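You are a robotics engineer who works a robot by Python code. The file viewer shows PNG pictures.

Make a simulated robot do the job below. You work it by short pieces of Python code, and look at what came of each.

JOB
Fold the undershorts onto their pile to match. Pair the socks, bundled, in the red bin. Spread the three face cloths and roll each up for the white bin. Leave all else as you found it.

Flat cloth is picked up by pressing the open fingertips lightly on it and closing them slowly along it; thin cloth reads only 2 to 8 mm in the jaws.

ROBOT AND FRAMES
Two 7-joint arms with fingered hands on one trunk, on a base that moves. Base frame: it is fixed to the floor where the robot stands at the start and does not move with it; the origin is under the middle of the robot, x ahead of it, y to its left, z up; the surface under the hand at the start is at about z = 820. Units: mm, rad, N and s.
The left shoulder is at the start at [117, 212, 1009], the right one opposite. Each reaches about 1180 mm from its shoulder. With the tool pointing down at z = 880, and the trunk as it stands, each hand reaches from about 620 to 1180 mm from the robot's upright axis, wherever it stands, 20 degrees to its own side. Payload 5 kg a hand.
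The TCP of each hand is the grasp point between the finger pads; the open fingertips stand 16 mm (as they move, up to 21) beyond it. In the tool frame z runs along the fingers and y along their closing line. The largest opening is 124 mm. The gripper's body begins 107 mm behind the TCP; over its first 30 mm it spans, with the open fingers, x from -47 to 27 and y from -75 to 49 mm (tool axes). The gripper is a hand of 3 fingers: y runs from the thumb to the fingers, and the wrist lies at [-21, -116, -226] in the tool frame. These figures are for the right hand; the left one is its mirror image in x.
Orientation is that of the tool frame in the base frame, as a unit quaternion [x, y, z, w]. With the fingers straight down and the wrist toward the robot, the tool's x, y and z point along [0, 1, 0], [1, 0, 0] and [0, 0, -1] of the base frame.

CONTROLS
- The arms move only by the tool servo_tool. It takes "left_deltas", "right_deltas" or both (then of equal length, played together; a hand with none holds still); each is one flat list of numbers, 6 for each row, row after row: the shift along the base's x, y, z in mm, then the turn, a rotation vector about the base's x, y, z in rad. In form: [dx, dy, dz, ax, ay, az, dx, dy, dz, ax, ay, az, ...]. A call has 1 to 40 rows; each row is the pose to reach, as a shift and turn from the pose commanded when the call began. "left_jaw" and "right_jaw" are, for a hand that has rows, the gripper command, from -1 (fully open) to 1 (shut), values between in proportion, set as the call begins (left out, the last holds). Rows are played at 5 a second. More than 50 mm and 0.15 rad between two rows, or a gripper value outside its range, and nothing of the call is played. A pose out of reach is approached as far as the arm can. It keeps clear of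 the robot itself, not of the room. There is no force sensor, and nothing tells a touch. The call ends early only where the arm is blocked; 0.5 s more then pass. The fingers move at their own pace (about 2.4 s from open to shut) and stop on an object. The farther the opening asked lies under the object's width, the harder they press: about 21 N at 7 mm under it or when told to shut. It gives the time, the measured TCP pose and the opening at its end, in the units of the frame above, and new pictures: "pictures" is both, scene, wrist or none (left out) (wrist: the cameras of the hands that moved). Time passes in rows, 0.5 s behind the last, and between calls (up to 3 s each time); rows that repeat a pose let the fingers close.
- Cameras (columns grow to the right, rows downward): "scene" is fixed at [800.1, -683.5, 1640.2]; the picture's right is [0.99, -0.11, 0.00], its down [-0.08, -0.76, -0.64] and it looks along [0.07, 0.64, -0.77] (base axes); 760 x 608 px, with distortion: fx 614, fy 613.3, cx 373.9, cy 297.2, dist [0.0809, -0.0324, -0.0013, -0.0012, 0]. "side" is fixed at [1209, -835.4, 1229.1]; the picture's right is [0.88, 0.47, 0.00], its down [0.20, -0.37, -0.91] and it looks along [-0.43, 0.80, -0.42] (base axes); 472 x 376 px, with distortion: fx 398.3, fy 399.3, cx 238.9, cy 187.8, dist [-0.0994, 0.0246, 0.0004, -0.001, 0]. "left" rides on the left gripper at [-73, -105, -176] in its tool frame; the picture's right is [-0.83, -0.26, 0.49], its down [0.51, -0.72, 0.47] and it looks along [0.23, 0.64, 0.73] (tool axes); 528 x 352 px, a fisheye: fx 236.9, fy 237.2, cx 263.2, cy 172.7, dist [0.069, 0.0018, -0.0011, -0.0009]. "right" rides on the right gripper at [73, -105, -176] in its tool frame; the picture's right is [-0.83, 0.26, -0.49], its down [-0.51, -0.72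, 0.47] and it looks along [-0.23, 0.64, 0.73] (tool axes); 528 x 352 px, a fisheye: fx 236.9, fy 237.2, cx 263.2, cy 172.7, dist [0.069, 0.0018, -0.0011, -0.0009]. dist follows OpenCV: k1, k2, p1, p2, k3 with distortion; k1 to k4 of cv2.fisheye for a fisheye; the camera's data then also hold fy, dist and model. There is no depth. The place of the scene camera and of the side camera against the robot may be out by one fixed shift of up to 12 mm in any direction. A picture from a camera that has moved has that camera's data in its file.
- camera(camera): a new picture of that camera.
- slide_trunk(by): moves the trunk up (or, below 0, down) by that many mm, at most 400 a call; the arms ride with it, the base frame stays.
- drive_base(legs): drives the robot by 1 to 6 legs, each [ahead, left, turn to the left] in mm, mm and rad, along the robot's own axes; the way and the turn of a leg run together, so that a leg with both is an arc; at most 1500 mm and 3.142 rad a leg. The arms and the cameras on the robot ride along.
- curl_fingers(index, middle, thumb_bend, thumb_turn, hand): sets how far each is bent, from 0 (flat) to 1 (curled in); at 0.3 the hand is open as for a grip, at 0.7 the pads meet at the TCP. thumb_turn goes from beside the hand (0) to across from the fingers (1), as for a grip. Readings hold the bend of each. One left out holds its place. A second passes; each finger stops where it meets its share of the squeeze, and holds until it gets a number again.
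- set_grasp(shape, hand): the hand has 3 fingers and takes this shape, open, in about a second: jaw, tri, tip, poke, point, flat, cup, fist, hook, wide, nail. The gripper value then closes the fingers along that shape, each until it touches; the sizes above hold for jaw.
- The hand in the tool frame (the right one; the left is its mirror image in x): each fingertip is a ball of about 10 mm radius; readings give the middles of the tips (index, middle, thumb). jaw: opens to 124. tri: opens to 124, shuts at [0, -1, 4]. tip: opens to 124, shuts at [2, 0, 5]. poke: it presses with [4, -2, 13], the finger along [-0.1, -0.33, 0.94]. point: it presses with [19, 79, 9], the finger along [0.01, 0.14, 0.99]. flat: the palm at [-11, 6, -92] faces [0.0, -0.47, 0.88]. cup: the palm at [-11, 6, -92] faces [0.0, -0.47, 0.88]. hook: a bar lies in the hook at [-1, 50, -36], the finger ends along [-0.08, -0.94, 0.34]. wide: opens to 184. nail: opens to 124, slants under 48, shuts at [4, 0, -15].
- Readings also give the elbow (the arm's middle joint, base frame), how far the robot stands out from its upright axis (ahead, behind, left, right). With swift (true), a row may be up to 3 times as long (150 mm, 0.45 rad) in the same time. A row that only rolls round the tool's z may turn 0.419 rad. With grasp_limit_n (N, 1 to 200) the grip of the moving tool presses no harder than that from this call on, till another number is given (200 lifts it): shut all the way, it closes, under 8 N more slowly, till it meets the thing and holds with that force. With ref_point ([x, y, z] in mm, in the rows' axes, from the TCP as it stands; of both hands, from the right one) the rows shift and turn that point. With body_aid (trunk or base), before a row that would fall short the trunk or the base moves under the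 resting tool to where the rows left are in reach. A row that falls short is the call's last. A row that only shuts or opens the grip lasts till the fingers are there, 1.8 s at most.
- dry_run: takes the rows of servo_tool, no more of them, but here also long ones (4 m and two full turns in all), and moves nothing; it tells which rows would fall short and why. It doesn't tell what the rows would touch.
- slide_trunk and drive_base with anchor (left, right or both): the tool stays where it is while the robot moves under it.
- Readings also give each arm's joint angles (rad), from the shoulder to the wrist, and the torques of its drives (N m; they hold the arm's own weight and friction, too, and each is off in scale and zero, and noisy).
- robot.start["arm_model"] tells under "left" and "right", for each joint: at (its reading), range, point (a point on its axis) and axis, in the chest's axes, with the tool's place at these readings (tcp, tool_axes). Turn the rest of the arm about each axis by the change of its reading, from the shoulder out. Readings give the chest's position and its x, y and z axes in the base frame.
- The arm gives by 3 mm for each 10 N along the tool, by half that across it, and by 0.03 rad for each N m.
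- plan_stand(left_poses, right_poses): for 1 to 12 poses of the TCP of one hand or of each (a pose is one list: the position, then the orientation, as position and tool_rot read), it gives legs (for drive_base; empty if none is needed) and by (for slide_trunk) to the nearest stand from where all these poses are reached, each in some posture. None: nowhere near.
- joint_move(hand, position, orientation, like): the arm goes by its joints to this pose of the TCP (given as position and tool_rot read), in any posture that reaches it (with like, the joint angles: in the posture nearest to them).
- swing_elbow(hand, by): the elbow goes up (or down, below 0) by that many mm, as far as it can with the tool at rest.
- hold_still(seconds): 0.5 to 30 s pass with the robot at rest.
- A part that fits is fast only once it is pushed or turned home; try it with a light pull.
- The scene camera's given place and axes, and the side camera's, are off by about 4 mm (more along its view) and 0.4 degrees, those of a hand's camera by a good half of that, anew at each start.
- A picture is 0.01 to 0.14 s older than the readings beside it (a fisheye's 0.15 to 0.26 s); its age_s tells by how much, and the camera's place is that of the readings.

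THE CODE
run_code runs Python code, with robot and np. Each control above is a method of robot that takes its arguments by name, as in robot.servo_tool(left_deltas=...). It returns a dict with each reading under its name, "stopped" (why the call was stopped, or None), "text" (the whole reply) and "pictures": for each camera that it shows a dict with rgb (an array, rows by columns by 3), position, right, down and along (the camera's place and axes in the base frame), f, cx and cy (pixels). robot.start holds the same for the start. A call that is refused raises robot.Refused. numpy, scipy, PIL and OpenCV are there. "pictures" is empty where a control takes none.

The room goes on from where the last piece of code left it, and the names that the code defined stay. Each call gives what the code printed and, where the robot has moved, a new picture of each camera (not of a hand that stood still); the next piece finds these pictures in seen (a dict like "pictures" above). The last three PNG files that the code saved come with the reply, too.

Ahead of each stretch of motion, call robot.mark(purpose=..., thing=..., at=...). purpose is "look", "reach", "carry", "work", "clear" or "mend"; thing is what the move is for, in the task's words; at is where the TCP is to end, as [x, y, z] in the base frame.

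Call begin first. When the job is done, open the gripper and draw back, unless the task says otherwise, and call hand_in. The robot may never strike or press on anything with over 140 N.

Request:
begin()

```text
The code runs in /workdir/runs/start0.
clock: 0.0
left_position: [610.5, 396.3, 1013.7]
left_tool_rot: [0.707, 0.707, -0.001, 0.001]
left_grip_width: 123.7
left_shape: jaw
left_bend: [0.3, 0.3, 0.3, 0.97]
left_fingertips: [[-9.3, 70.8, 4.0], [16.4, 70.1, 5.7], [-0.8, -71.5, 2.1]]
left_joint angles: [1.597, 1.115, -0.112, 2.187, 1.288, -1.951, 0.646]
left_joint torques: [25.92, 17.47, 12.32, -1.76, -0.76, 1.42, 0.15]
left_elbow: [308.0, 637.8, 902.8]
right_position: [661.8, -208.9, 968.4]
right_tool_rot: [0.707, 0.707, 0.0, 0.001]
right_grip_width: 123.4
right_shape: jaw
right_bend: [0.3, 0.3, 0.3, 0.97]
right_fingertips: [[8.6, 71.3, 3.5], [-16.1, 72.2, 4.9], [0.6, -71.3, 2.2]]
right_joint angles: [1.957, 0.901, -0.709, 2.241, -1.993, 1.908, -2.122]
right_joint torques: [32.29, 4.49, 13.72, -1.99, -0.96, -0.49, 0.08]
right_elbow: [430.1, -572.7, 938.3]
trunk travel left (down, up): [-200.0, 363.0]
robot x, y, heading: [-0.5, 0.4, -0.001]
stands out: [757.0, 304.0, 736.0, 665.0]
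chest position: [101.7, -0.6, 1022.6]
chest axes: [[0.766, 0.0, -0.6429], [0.0, 1.0, 0.0], [0.6429, 0.0, 0.766]]
at 0 s; pictures: scene, right, left, side
```

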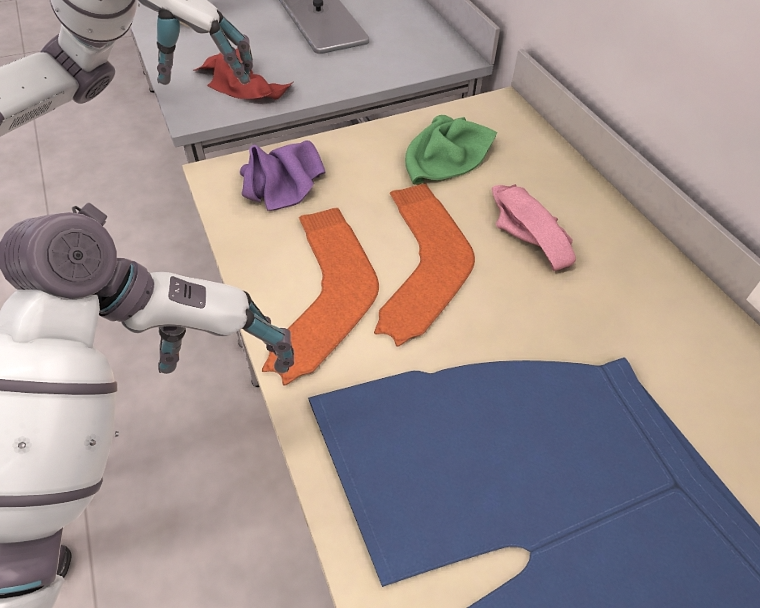

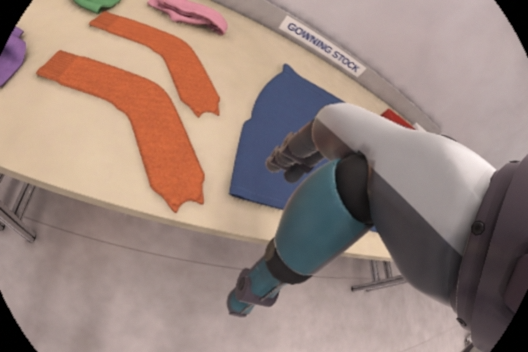

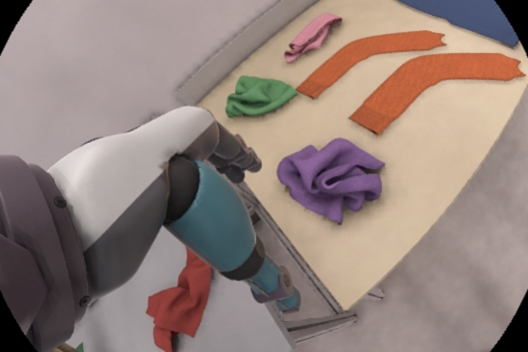

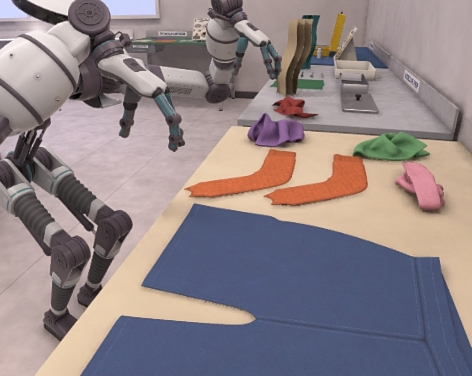

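```python
import numpy as np, cv2, json
from PIL import Image
S=robot.start
print(S.keys())
for k,p in S['pictures'].items():
    print(k,{a:(b if a!='rgb' else b.shape) for a,b in p.items()})
print(json.dumps(S['arm_model'],default=str))
def save(img,name,sc=2,box=None):
    im=Image.fromarray(img)
    if box: im=im.crop(box)
    im=im.resize((int(im.width*sc),int(im.height*sc)),Image.LANCZOS); im.save(name)
save(S['pictures']['right']['rgb'],'a.png',3)
save(S['pictures']['side']['rgb'],'b.png',3)
save(S['pictures']['scene']['rgb'],'c.png',2)
```

```text
dict_keys(['stopped', 'text', 'clock', 'left_position', 'left_tool_rot', 'left_grip_width', 'left_shape', 'left_bend', 'left_fingertips', 'left_joint angles', 'left_joint torques', 'left_elbow', 'right_position', 'right_tool_rot', 'right_grip_width', 'right_shape', 'right_bend', 'right_fingertips', 'right_joint angles', 'right_joint torques', 'right_elbow', 'trunk travel left (down, up)', 'robot x, y, heading', 'stands out', 'chest position', 'chest axes', 'pictures', 'arm_model'])
scene {'position': array([ 800.1, -683.5, 1640.2]), 'right': array([ 0.994 , -0.1096,  0.    ]), 'down': array([-0.084 , -0.7616, -0.6426]), 'along': array([ 0.0704,  0.6388, -0.7662]), 'f': 614.0, 'cx': 373.9, 'cy': 297.2, 'fy': 613.3, 'dist': array([ 0.0809, -0.0324, -0.0013, -0.0012,  0.    ]), 'model': 'radial', 'age_s': 0.047, 'rgb': (608, 760, 3)}
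right {'position': array([ 557.1, -136. , 1145.4]), 'right': array([ 0.2616, -0.8295,  0.4934]), 'down': array([-0.7213, -0.5077, -0.471 ]), 'along': array([ 0.6413, -0.2327, -0.7312]), 'f': 236.9, 'cx': 263.2, 'cy': 172.7, 'fy': 237.2, 'dist': array([ 0.069 ,  0.0018, -0.0011, -0.0009]), 'model': 'fisheye', 'age_s': 0.198, 'rgb': (352, 528, 3)}
left {'position': array([ 505.4,  324.4, 1189.3]), 'right': array([-0.2629, -0.8291, -0.4933]), 'down': array([-0.7212,  0.5086, -0.4703]), 'along': array([ 0.6409,  0.2322, -0.7317]), 'f': 236.9, 'cx': 263.2, 'cy': 172.7, 'fy': 237.2, 'dist': array([ 0.069 ,  0.0018, -0.0011, -0.0009]), 'model': 'fisheye', 'age_s': 0.175, 'rgb': (352, 528, 3)}
side {'position': array([1209. , -835.4, 1229.1]), 'right': array([0.8815, 0.4722, 0.    ]), 'down': array([ 0.1999, -0.3731, -0.906 ]), 'along': array([-0.4279,  0.7986, -0.4232]), 'f': 398.3, 'cx': 238.9, 'cy': 187.8, 'fy': 399.3, 'dist': array([-0.0994,  0.0246,  0.0004, -0.001 ,  0.    ]), 'model': 'radial', 'age_s': 0.043, 'rgb': (376, 472, 3)}
{"left": {"at": [1.59767, 1.11596, -0.111, 2.18637, 1.2884, -1.95041, 0.64507], "range": [[-1.15192, 2.96706], [-0.40143, 2.56563], [-2.56563, 2.56563], [0.03491, 2.51327], [-2.86234, 2.86234], [-2.00713, 2.00713], [-3.00197, 3.00197]], "point": [[20.0, 127.9, 0.0], [20.0, 211.7, 0.0], [83.0, 340.7, 1.7], [232.7, 639.7, 41.4], [219.6, 586.1, 176.4], [161.3, 418.4, 418.6], [214.9, 418.4, 406.2]], "axis": [[0.0, -1.0, 0.0], [-0.027, 0.0, 0.9996], [-0.4392, -0.8983, -0.0118], [0.8955, -0.4366, -0.0867], [0.1943, 0.5585, -0.8064], [-0.1351, -0.799, -0.5859], [-0.9744, 0.0, 0.2248]], "slides": [false, false, false, false, false, false, false], "tcp": [395.0, 397.1, 320.3], "tool_axes": [[0.0, 1.0, 0.0], [0.7659, 0.0, 0.6429], [0.6429, 0.0, -0.7659]]},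 "right": {"at": [1.95669, 0.90094, -0.70913, 2.241, -1.99334, 1.90712, -2.12302], "range": [[-1.15192, 2.96706], [-0.40143, 2.56563], [-2.56563, 2.56563], [0.03491, 2.51327], [-2.86234, 2.86234], [-2.00713, 2.00713], [-3.00197, 3.00197]], "point": [[20.0, -128.0, 0.0], [20.0, -211.7, 0.0], [102.6, -324.2, 33.5], [301.9, -572.2, 144.0], [292.5, -471.7, 249.1], [229.3, -230.3, 416.3], [282.9, -230.3, 403.9]], "axis": [[0.0, -1.0, 0.0], [0.3764, 0.0, -0.9264], [0.5752, -0.7839, 0.2337], [-0.7963, -0.4713, 0.3793], [-0.2106, 0.8037, 0.5565], [-0.1907, 0.5245, -0.8298], [0.9746, 0.0, -0.224]], "slides": [false, false, false, false, false, false, false], "tcp": [463.0, -209.0, 318.2], "tool_axes": [[0.0, 1.0, -0.0001], [0.7654, 0.0001, 0.6435], [0.6435, -0.0001, -0.7654]]}}
at 0 s; pictures: a.png, b.png, c.png
```

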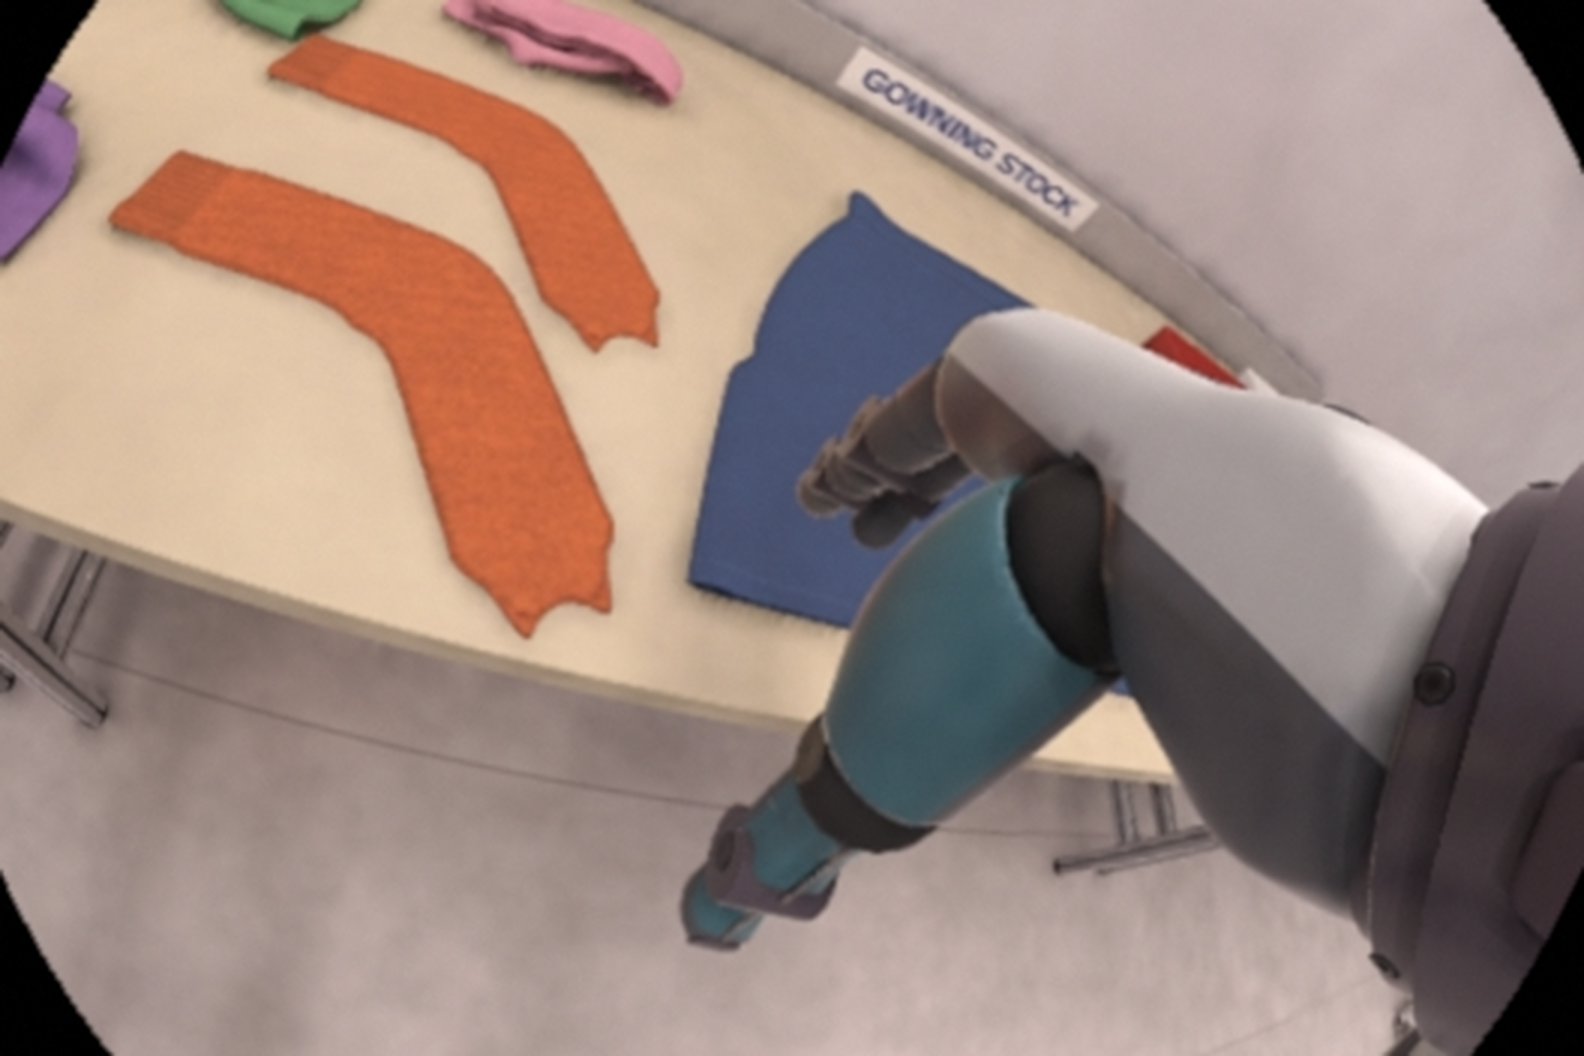

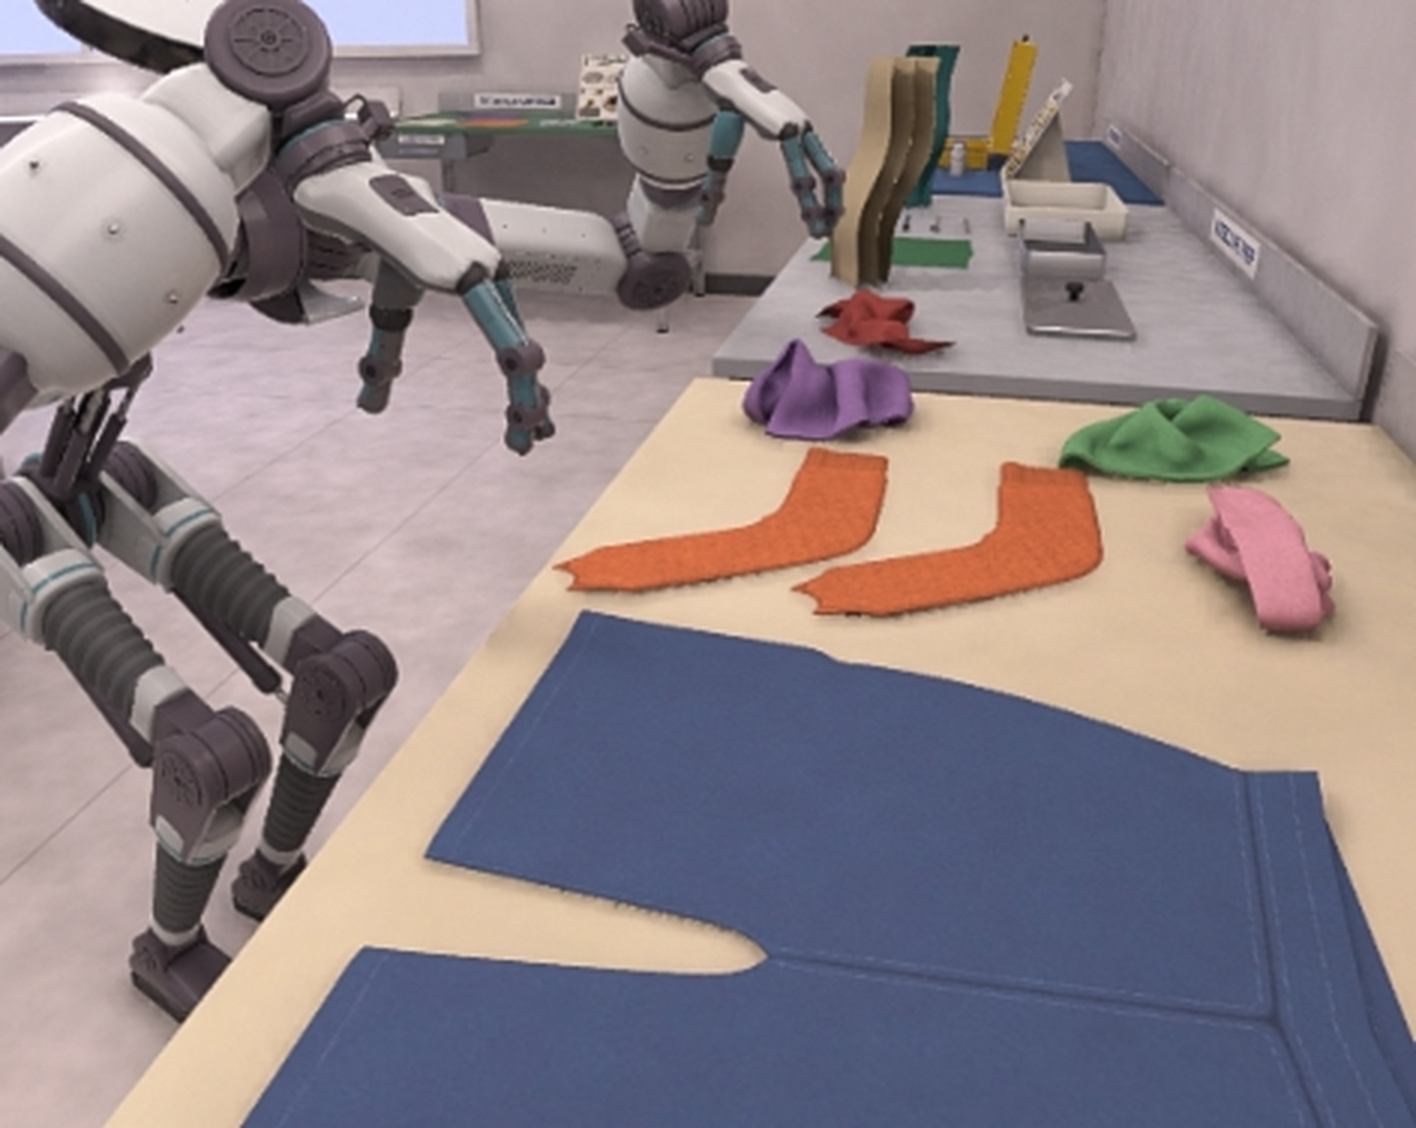

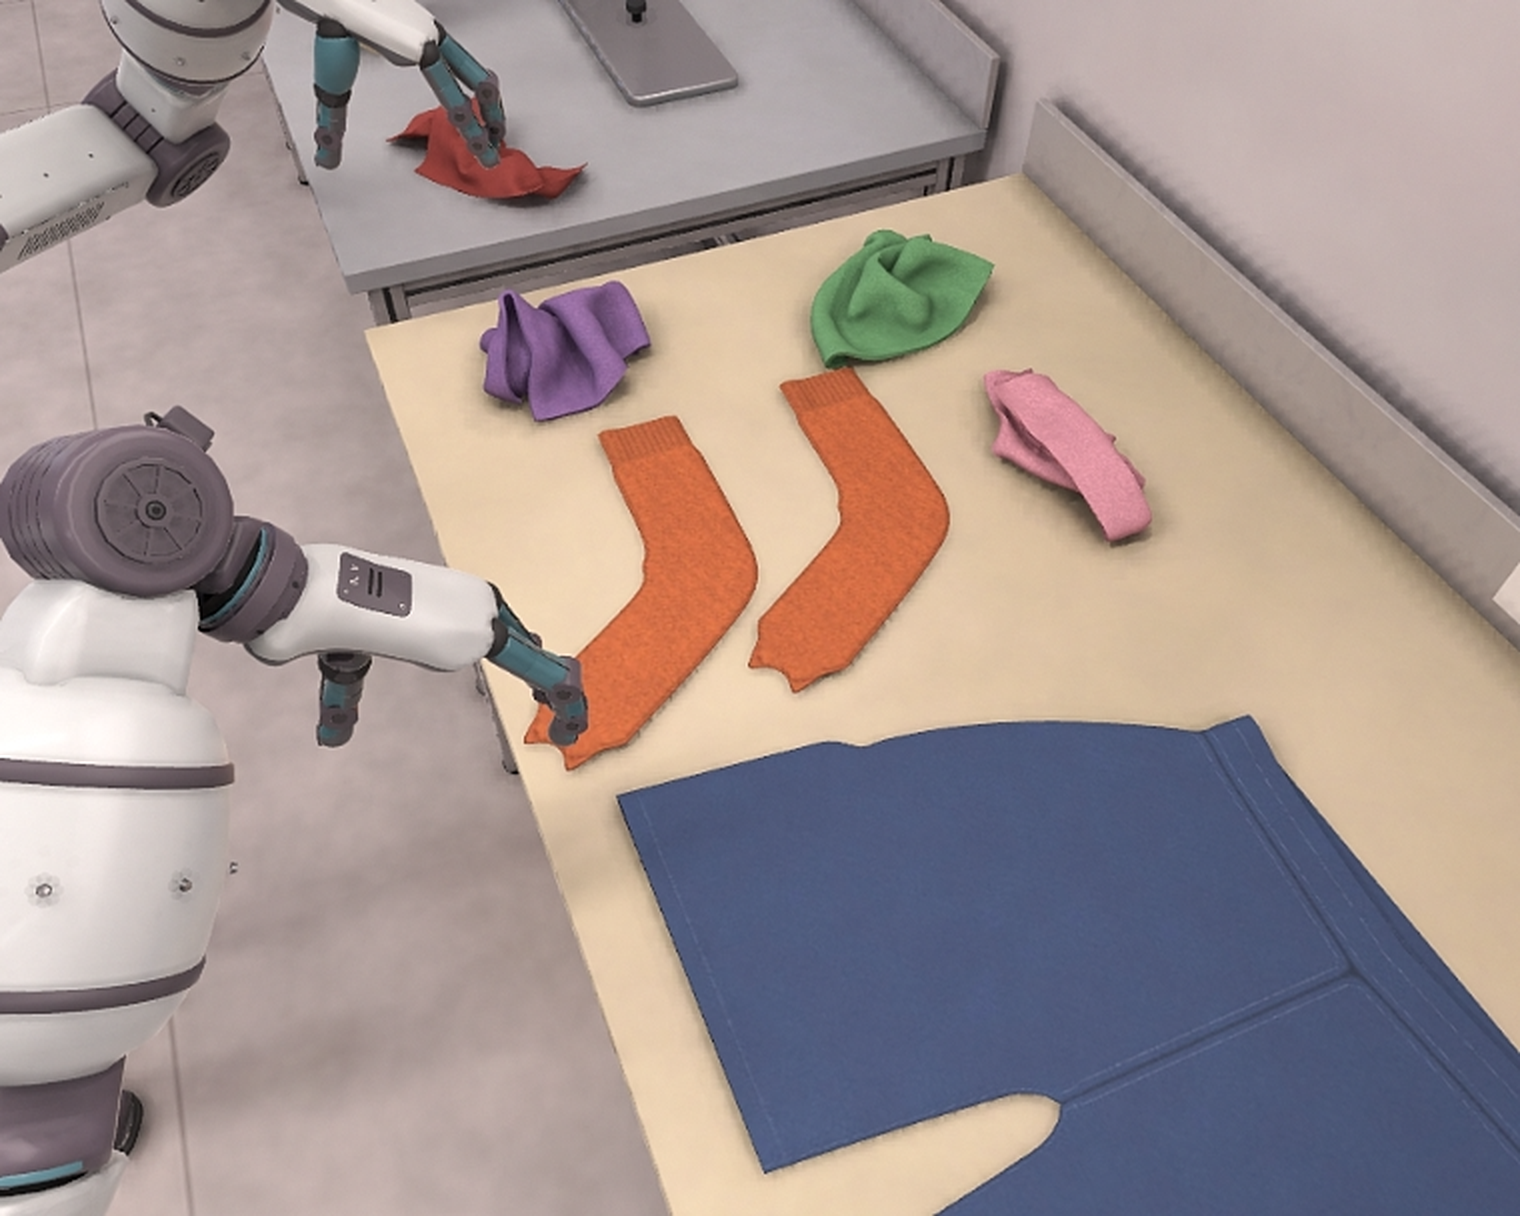

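```python
from scipy.spatial.transform import Rotation as R
def proj(p,P):
    P=np.asarray(P,float); sh=P.shape[:-1]; P=P.reshape(-1,3)
    d=P-np.array(p['position']); x=d@np.array(p['right']); y=d@np.array(p['down']); z=d@np.array(p['along'])
    k=np.array(p['dist'])
    if p['model']=='fisheye':
        r=np.hypot(x,y); th=np.arctan2(r,z); td=th*(1+k[0]*th**2+k[1]*th**4+k[2]*th**6+k[3]*th**8)
        u=p['f']*td*x/(r+1e-9)+p['cx']; v=p['fy']*td*y/(r+1e-9)+p['cy']
        u[th>1.5]=-1e4
    else:
        zz=np.where(z>1,z,1); a=x/zz;b=y/zz;r2=a*a+b*b; c=1+k[0]*r2+k[1]*r2**2+k[4]*r2**3
        u=p['f']*(a*c+2*k[2]*a*b+k[3]*(r2+2*a*a))+p['cx']; v=p['fy']*(b*c+k[2]*(r2+2*b*b)+2*k[3]*a*b)+p['cy']
        u[(z<=1)|(r2>1.2)]=-1e4
    return np.stack([u,v],-1).reshape(sh+(2,))
def ray(p,uv):
    K=np.array([[p['f'],0,p['cx']],[0,p['fy'],p['cy']],[0,0,1.]]); pt=np.array(uv,float).reshape(1,1,2)
    if p['model']=='fisheye':
        k=np.array(p['dist']); a=(uv[0]-p['cx'])/p['f']; b=(uv[1]-p['cy'])/p['fy']; td=np.hypot(a,b); th=td
        for i in range(30): th=td/(1+k[0]*th**2+k[1]*th**4+k[2]*th**6+k[3]*th**8)
        v=np.array([np.sin(th)*a/(td+1e-9),np.sin(th)*b/(td+1e-9),np.cos(th)])
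    else:
        n=cv2.undistortPoints(pt,K,np.array(p['dist'],float)).ravel(); v=np.array([n[0],n[1],1.])
    d=v[0]*np.array(p['right'])+v[1]*np.array(p['down'])+v[2]*np.array(p['along']); return d/np.linalg.norm(d)
def hit(p,uv,z=820):
    d=ray(p,uv); o=np.array(p['position']); return o+d*(z-o[2])/d[2]
def tri(*obs):
    A=np.zeros((3,3));b=np.zeros(3)
    for p,uv in obs:
        d=ray(p,uv);M=np.eye(3)-np.outer(d,d);A+=M;b+=M@np.array(p['position'])
    X=np.linalg.solve(A,b)
    return X.round(1),[round(float(np.linalg.norm(np.cross(X-np.array(p['position']),ray(p,uv)))),1) for p,uv in obs]
def ortho(p,x0,x1,y0,y1,z=820,s=1.0,name=None,grid=50,pts=None):
    # picture: up = +x, left = +y
    xs=np.arange(x1,x0,-1/s); ys=np.arange(y1,y0,-1/s)
    X,Y=np.meshgrid(xs,ys,indexing='ij'); uv=proj(p,np.stack([X,Y,np.full_like(X,z)],-1)).astype(np.float32)
    im=cv2.remap(p['rgb'],uv[...,0],uv[...,1],cv2.INTER_CUBIC)
    if grid:
        ov=im.copy()
        for x in range(int(np.ceil(x0/grid))*grid,int(x1)+1,grid):
            r=int((x1-x)*s); cv2.line(ov,(0,r),(im.shape[1],r),(255,255,255),1)
        for y in range(int(np.ceil(y0/grid))*grid,int(y1)+1,grid):
            c=int((y1-y)*s); cv2.line(ov,(c,0),(c,im.shape[0]),(255,255,255),1)
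        im=cv2.addWeighted(im,0.72,ov,0.28,0)
        for x in range(int(np.ceil(x0/grid))*grid,int(x1)+1,grid):
            cv2.putText(im,str(x),(2,int((x1-x)*s)-2),0,0.42,(0,0,0),3);cv2.putText(im,str(x),(2,int((x1-x)*s)-2),0,0.42,(255,255,0),1)
        for y in range(int(np.ceil(y0/grid))*grid,int(y1)+1,grid):
            cv2.putText(im,str(y),(int((y1-y)*s)+2,12),0,0.42,(0,0,0),3);cv2.putText(im,str(y),(int((y1-y)*s)+2,12),0,0.42,(255,255,0),1)
    if pts is not None:
        for q in pts: cv2.circle(im,(int((y1-q[1])*s),int((x1-q[0])*s)),3,(255,0,0),-1)
    if name: Image.fromarray(im).save(name)
    return im
P0=S['pictures']
ortho(P0['scene'],550,1400,-900,600,name='a.png')
ortho(P0['side'],550,1400,-900,600,name='b.png')
ortho(P0['right'],550,1400,-1300,300,name='c.png')
print(tri((P0['scene'],(309,398)),(P0['side'],(195,203.7))))
print(tri((P0['scene'],(382.5,586)),(P0['side'],(141.7,285.7))))
print(tri((P0['scene'],(626,357.5)),(P0['side'],(439,257))))
print(tri((P0['scene'],(530,552)),(P0['side'],(255.5,319))))
print(tri((P0['scene'],(183,165)),(P0['side'],(232,126))))
print(tri((P0['scene'],(309,398)),(P0['right'],(230,194))))
print(tri((P0['scene'],(626,357.5)),(P0['right'],(286,64))))
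```

```text
(array([ 755. , -192.7,  825.9]), [0.3, 0.3])
(array([ 835. , -465.5,  822.6]), [0.2, 0.2])
(array([1252. , -178.8,  836. ]), [0.1, 0.1])
(array([1026.8, -445.5,  822.5]), [0.2, 0.2])
(array([515.2, 408. , 815.7]), [1.3, 1.3])
(array([ 756.1, -196.2,  833. ]), [0.7, 0.7])
(array([1248.9, -182.8,  839.9]), [1.4, 1.4])
at 0 s; pictures: a.png, b.png, c.png
```

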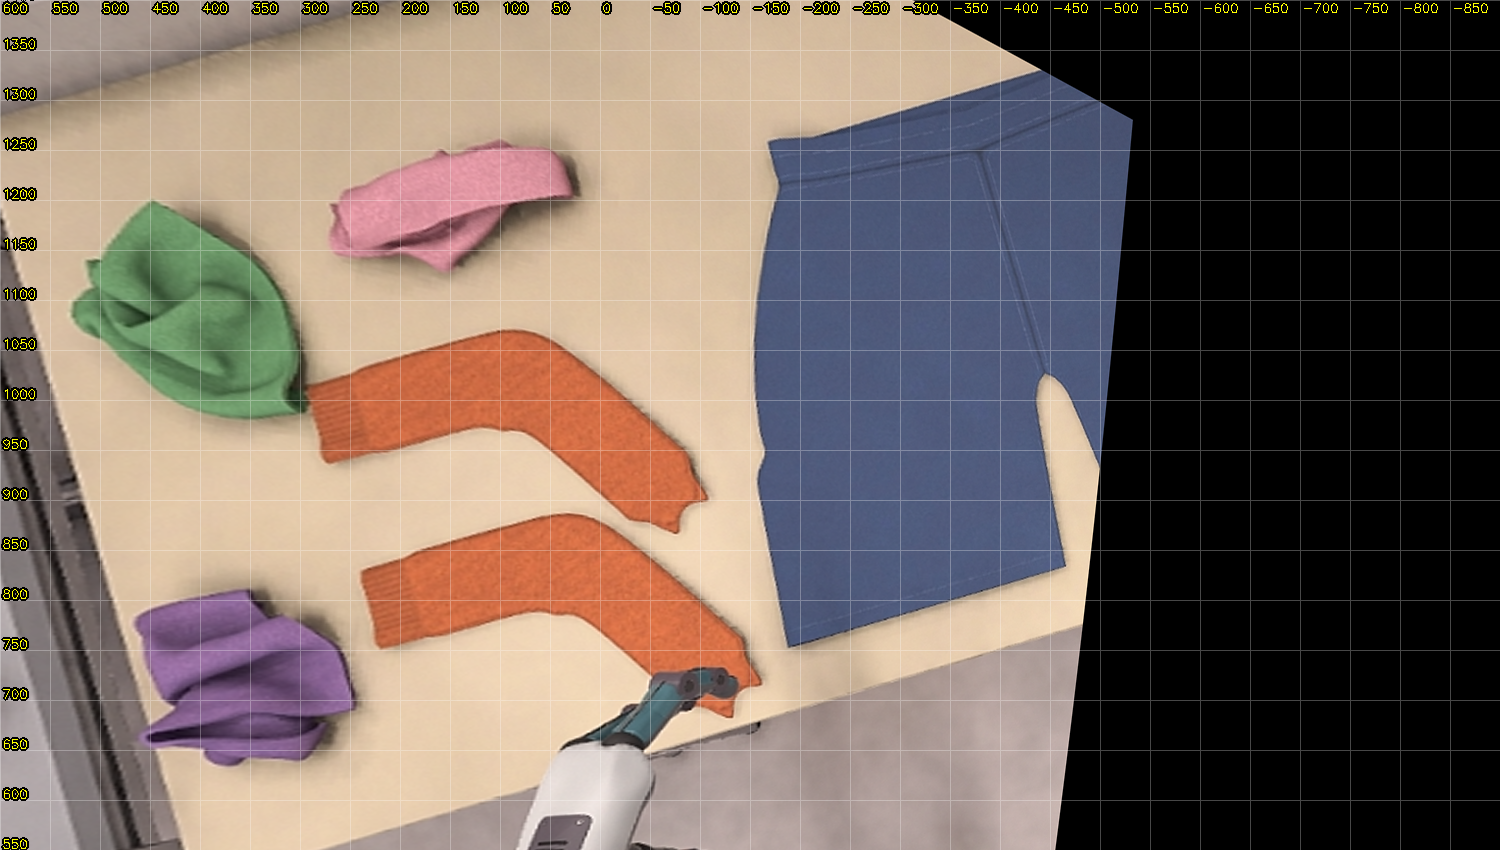

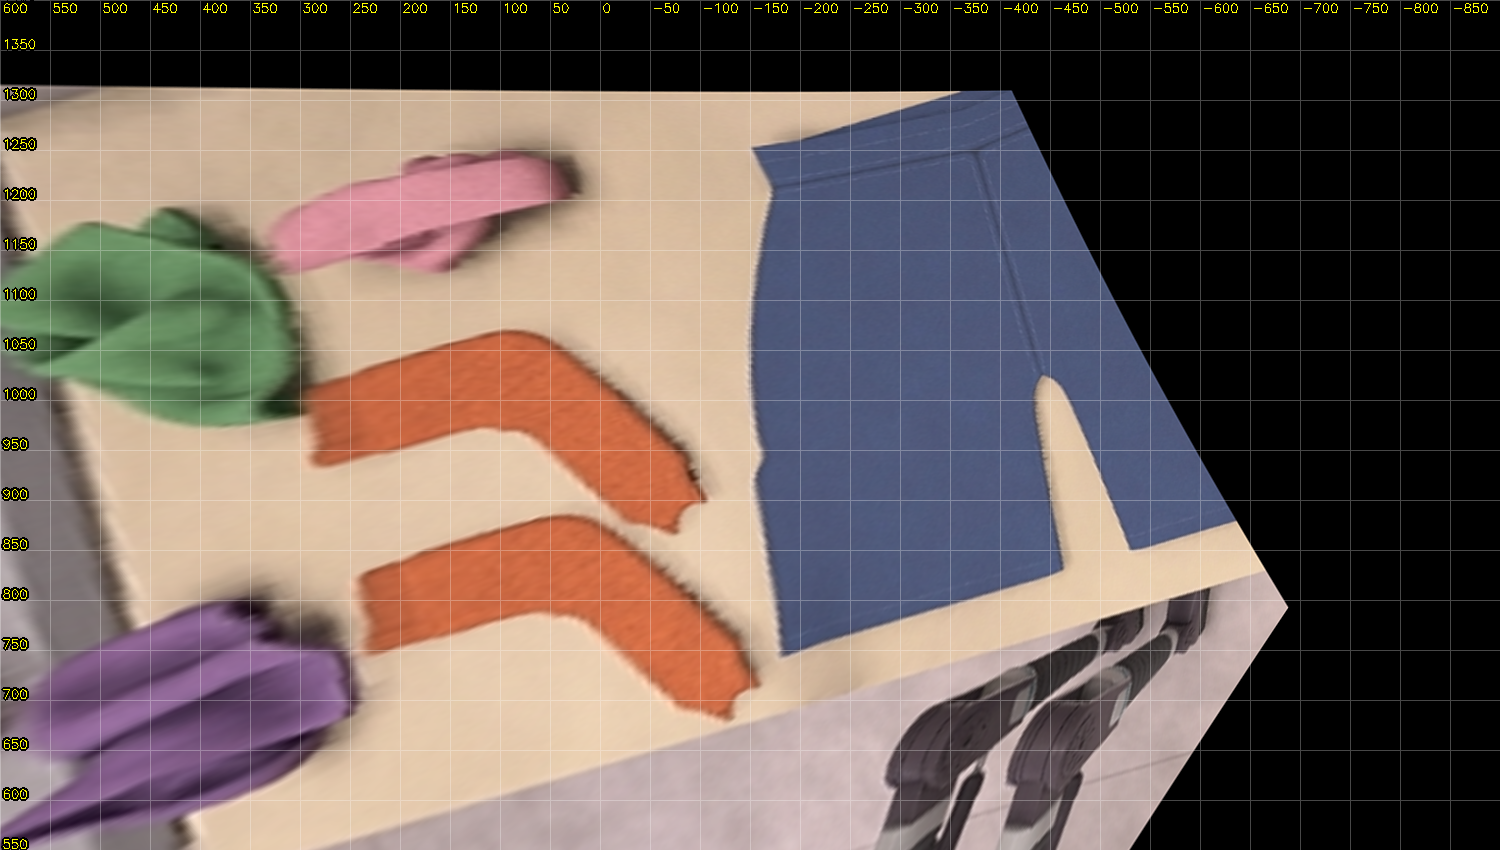

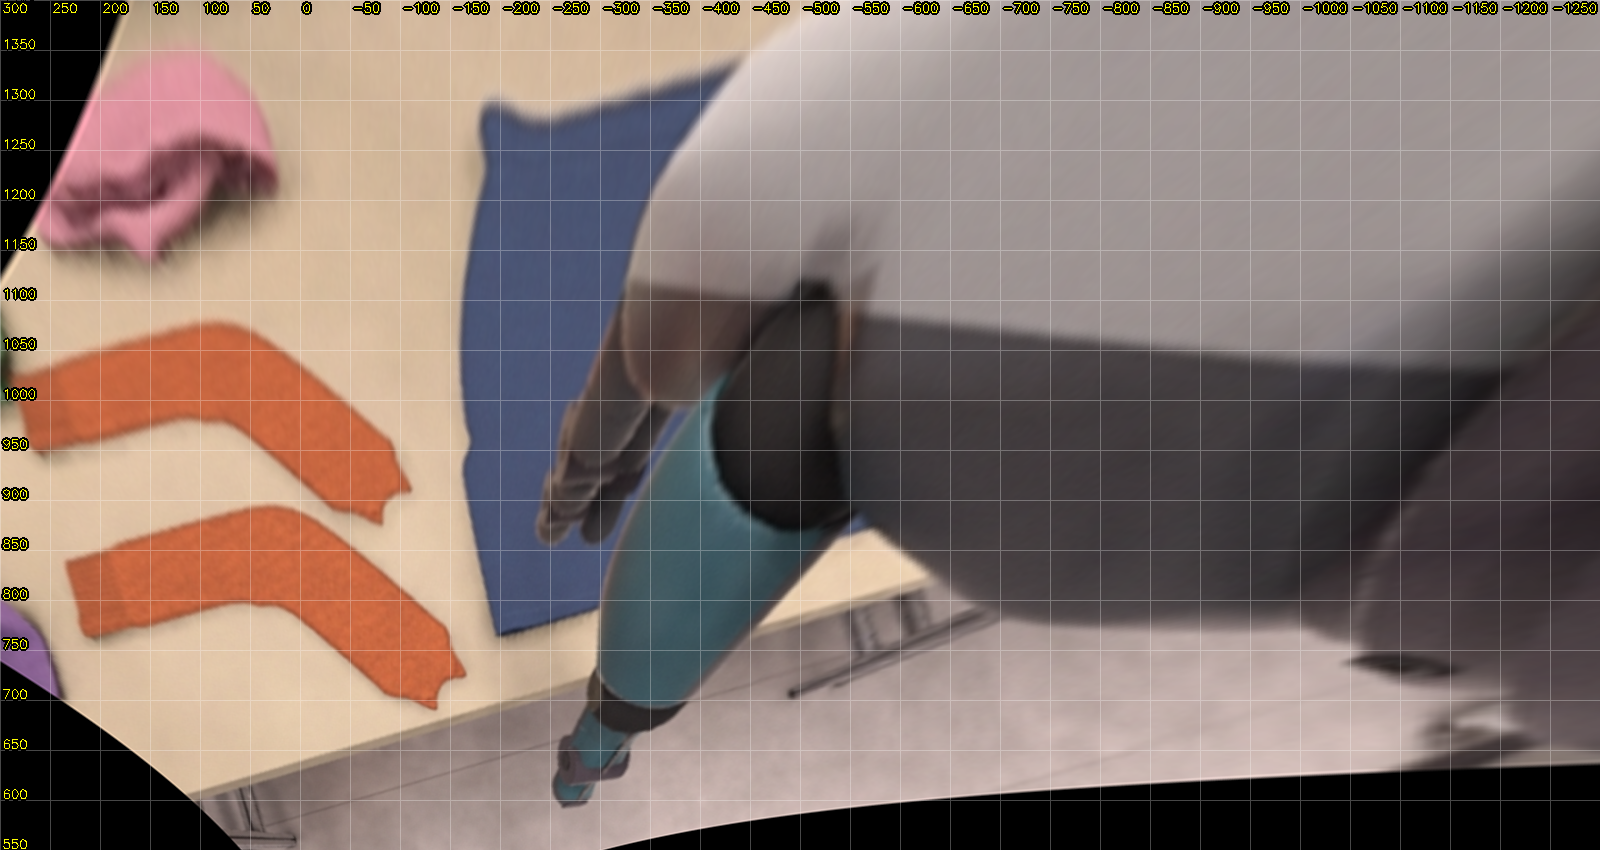

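```python
TH=np.radians(16.5)
U=np.array([np.cos(TH),np.sin(TH),0]);V=np.array([-np.sin(TH),np.cos(TH),0]);Z=np.array([0,0,1.])
def W(u,v,z=0): return U*u+V*v+Z*z
def T(p): p=np.asarray(p,float); return np.array([p@U,p@V,p[2]])
def orthoT(p,u0,u1,v0,v1,z=820,s=1.0,name=None,grid=50,pts=None):
    q=dict(p)
    for k in ('position','right','down','along'): q[k]=T(p[k])
    return ortho(q,u0,u1,v0,v1,z,s,name,grid,pts)
def hitT(p,uv,z=820): return T(hit(p,uv,z)).round(1)
def triT(*o):
    X,e=tri(*o); return T(X).round(1),e
last=S
def leg_to(u,v,head=None):
    x,y,h=last['robot x, y, heading']; head=TH if head is None else head
    d=W(u,v)[:2]-np.array([x,y]); c,s=np.cos(h),np.sin(h); d=np.array([c*d[0]+s*d[1],-s*d[0]+c*d[1]]); t=head-h
    if abs(t)>1e-3:
        M=np.array([[np.sin(t),-(1-np.cos(t))],[1-np.cos(t),np.sin(t)]])/t; d=np.linalg.solve(M,d)
    return [float(d[0]),float(d[1]),float(t)]
def show(r):
    b=r['robot x, y, heading']
    print('t',r['clock'],'stop',r['stopped'],'base',T([b[0],b[1],0])[:2].round(0),round(b[2]-TH,3))
    for h in('left','right'): print(' ',h,T(r[h+'_position']).round(1),'w',r[h+'_grip_width'],'j',r[h+'_joint angles'],'elb',T(r[h+'_elbow']).round(0))
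for uv in [(388,110),(381,115),(412,128),(440,131)]: print(uv,hitT(P0['right'],uv,900),hitT(P0['right'],uv,820))
L=leg_to(40,-760);print(L)
robot.mark(purpose='reach',thing='undershorts',at=W(702,-969,968).tolist())
last=robot.drive_base(legs=[L]);print(last['text']);show(last)
```

```text
(388, 110) [1134.9 -949.5  900. ] [ 1343.4 -1164.9   820. ]
(381, 115) [1058.6 -868.4  900. ] [ 1242.2 -1057.4   820. ]
(412, 128) [ 1140.4 -1130.1   900. ] [ 1350.6 -1404.4   820. ]
(440, 131) [ 1420.6 -1691.4   900. ] [ 1722.2 -2148.7   820. ]
[149.97258136915238, -749.3931493934336, 0.2889793265790644]
clock: 7.1
left_position: [730.5, -175.7, 1012.8]
left_tool_rot: [0.6, 0.8, -0.001, -0.001]
left_grip_width: 123.7
left_shape: jaw
left_bend: [0.3, 0.3, 0.3, 0.97]
left_fingertips: [[-9.3, 70.8, 4.0], [16.4, 70.1, 5.7], [-0.8, -71.5, 2.1]]
left_joint angles: [1.597, 1.115, -0.112, 2.187, 1.288, -1.951, 0.646]
left_joint torques: [25.62, 17.5, 12.82, -2.16, -0.6, 1.43, 0.14]
left_elbow: [371.0, -27.1, 902.2]
right_position: [948.2, -741.1, 967.7]
right_tool_rot: [0.601, 0.799, 0.0, 0.0]
right_grip_width: 123.8
right_shape: jaw
right_bend: [0.3, 0.3, 0.3, 0.97]
right_fingertips: [[8.6, 71.3, 3.5], [-16.1, 72.2, 4.9], [0.6, -71.3, 2.2]]
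right_joint angles: [1.957, 0.901, -0.709, 2.241, -1.993, 1.908, -2.122]
right_joint torques: [32.85, 4.26, 13.51, -1.93, -0.98, -0.43, 0.05]
right_elbow: [820.3, -1157.0, 938.1]
trunk travel left (down, up): [-200.0, 363.0]
robot x, y, heading: [251.5, -727.0, 0.282]
stands out: [757.0, 304.0, 736.0, 664.0]
chest position: [353.0, -697.3, 1021.1]
chest axes: [[0.7355, 0.2132, -0.6431], [-0.2787, 0.9604, -0.0003], [0.6176, 0.1795, 0.7658]]
t 7.1 stop None base [  35. -768.] -0.006
  left [ 650.5 -375.9 1012.8] w 123.7 j [1.597, 1.115, -0.112, 2.187, 1.288, -1.951, 0.646] elb [ 348. -131.  902.]
  right [ 698.7 -979.9  967.7] w 123.8 j [1.957, 0.901, -0.709, 2.241, -1.993, 1.908, -2.122] elb [  458. -1342.   938.]
at 7 s; pictures: scene, right, left, side
```

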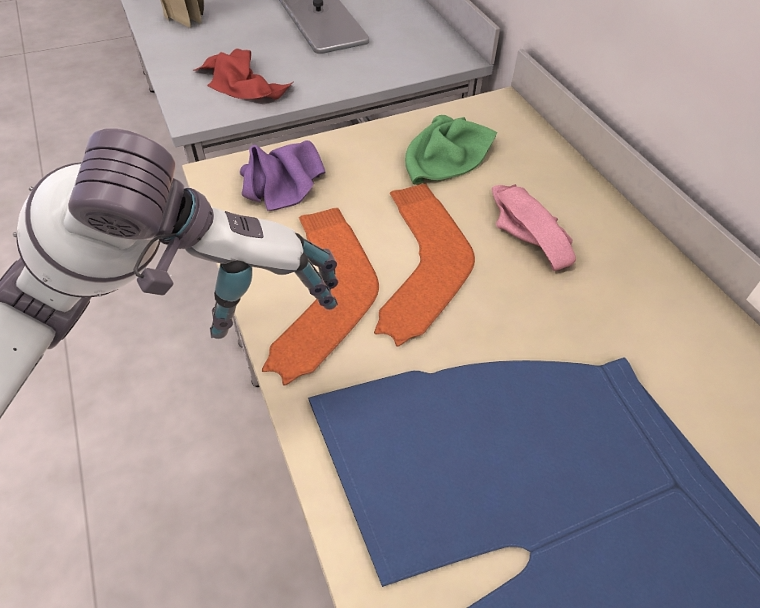

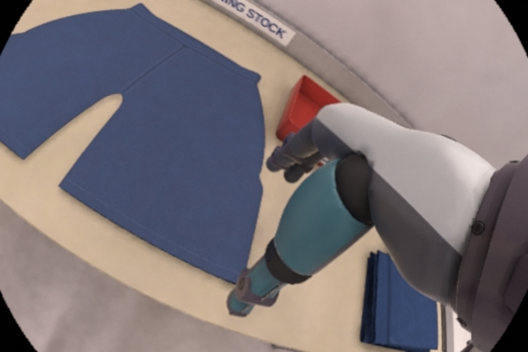

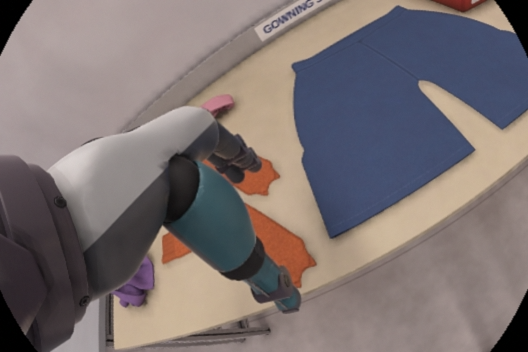

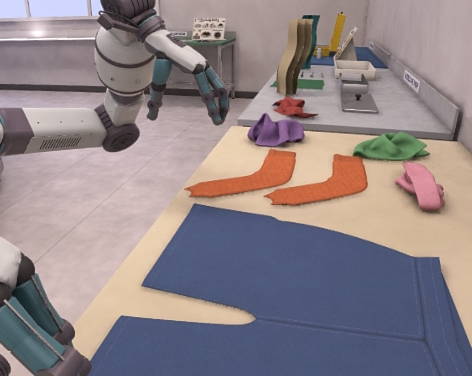

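```python
P1=dict(seen)
orthoT(P1['right'],550,1450,-1900,-300,name='a.png')
save(P1['right']['rgb'],'b.png',3)
orthoT(P1['left'],550,1450,-1500,100,name='c.png')
```

```text
at 7 s; pictures: a.png, b.png, c.png
```

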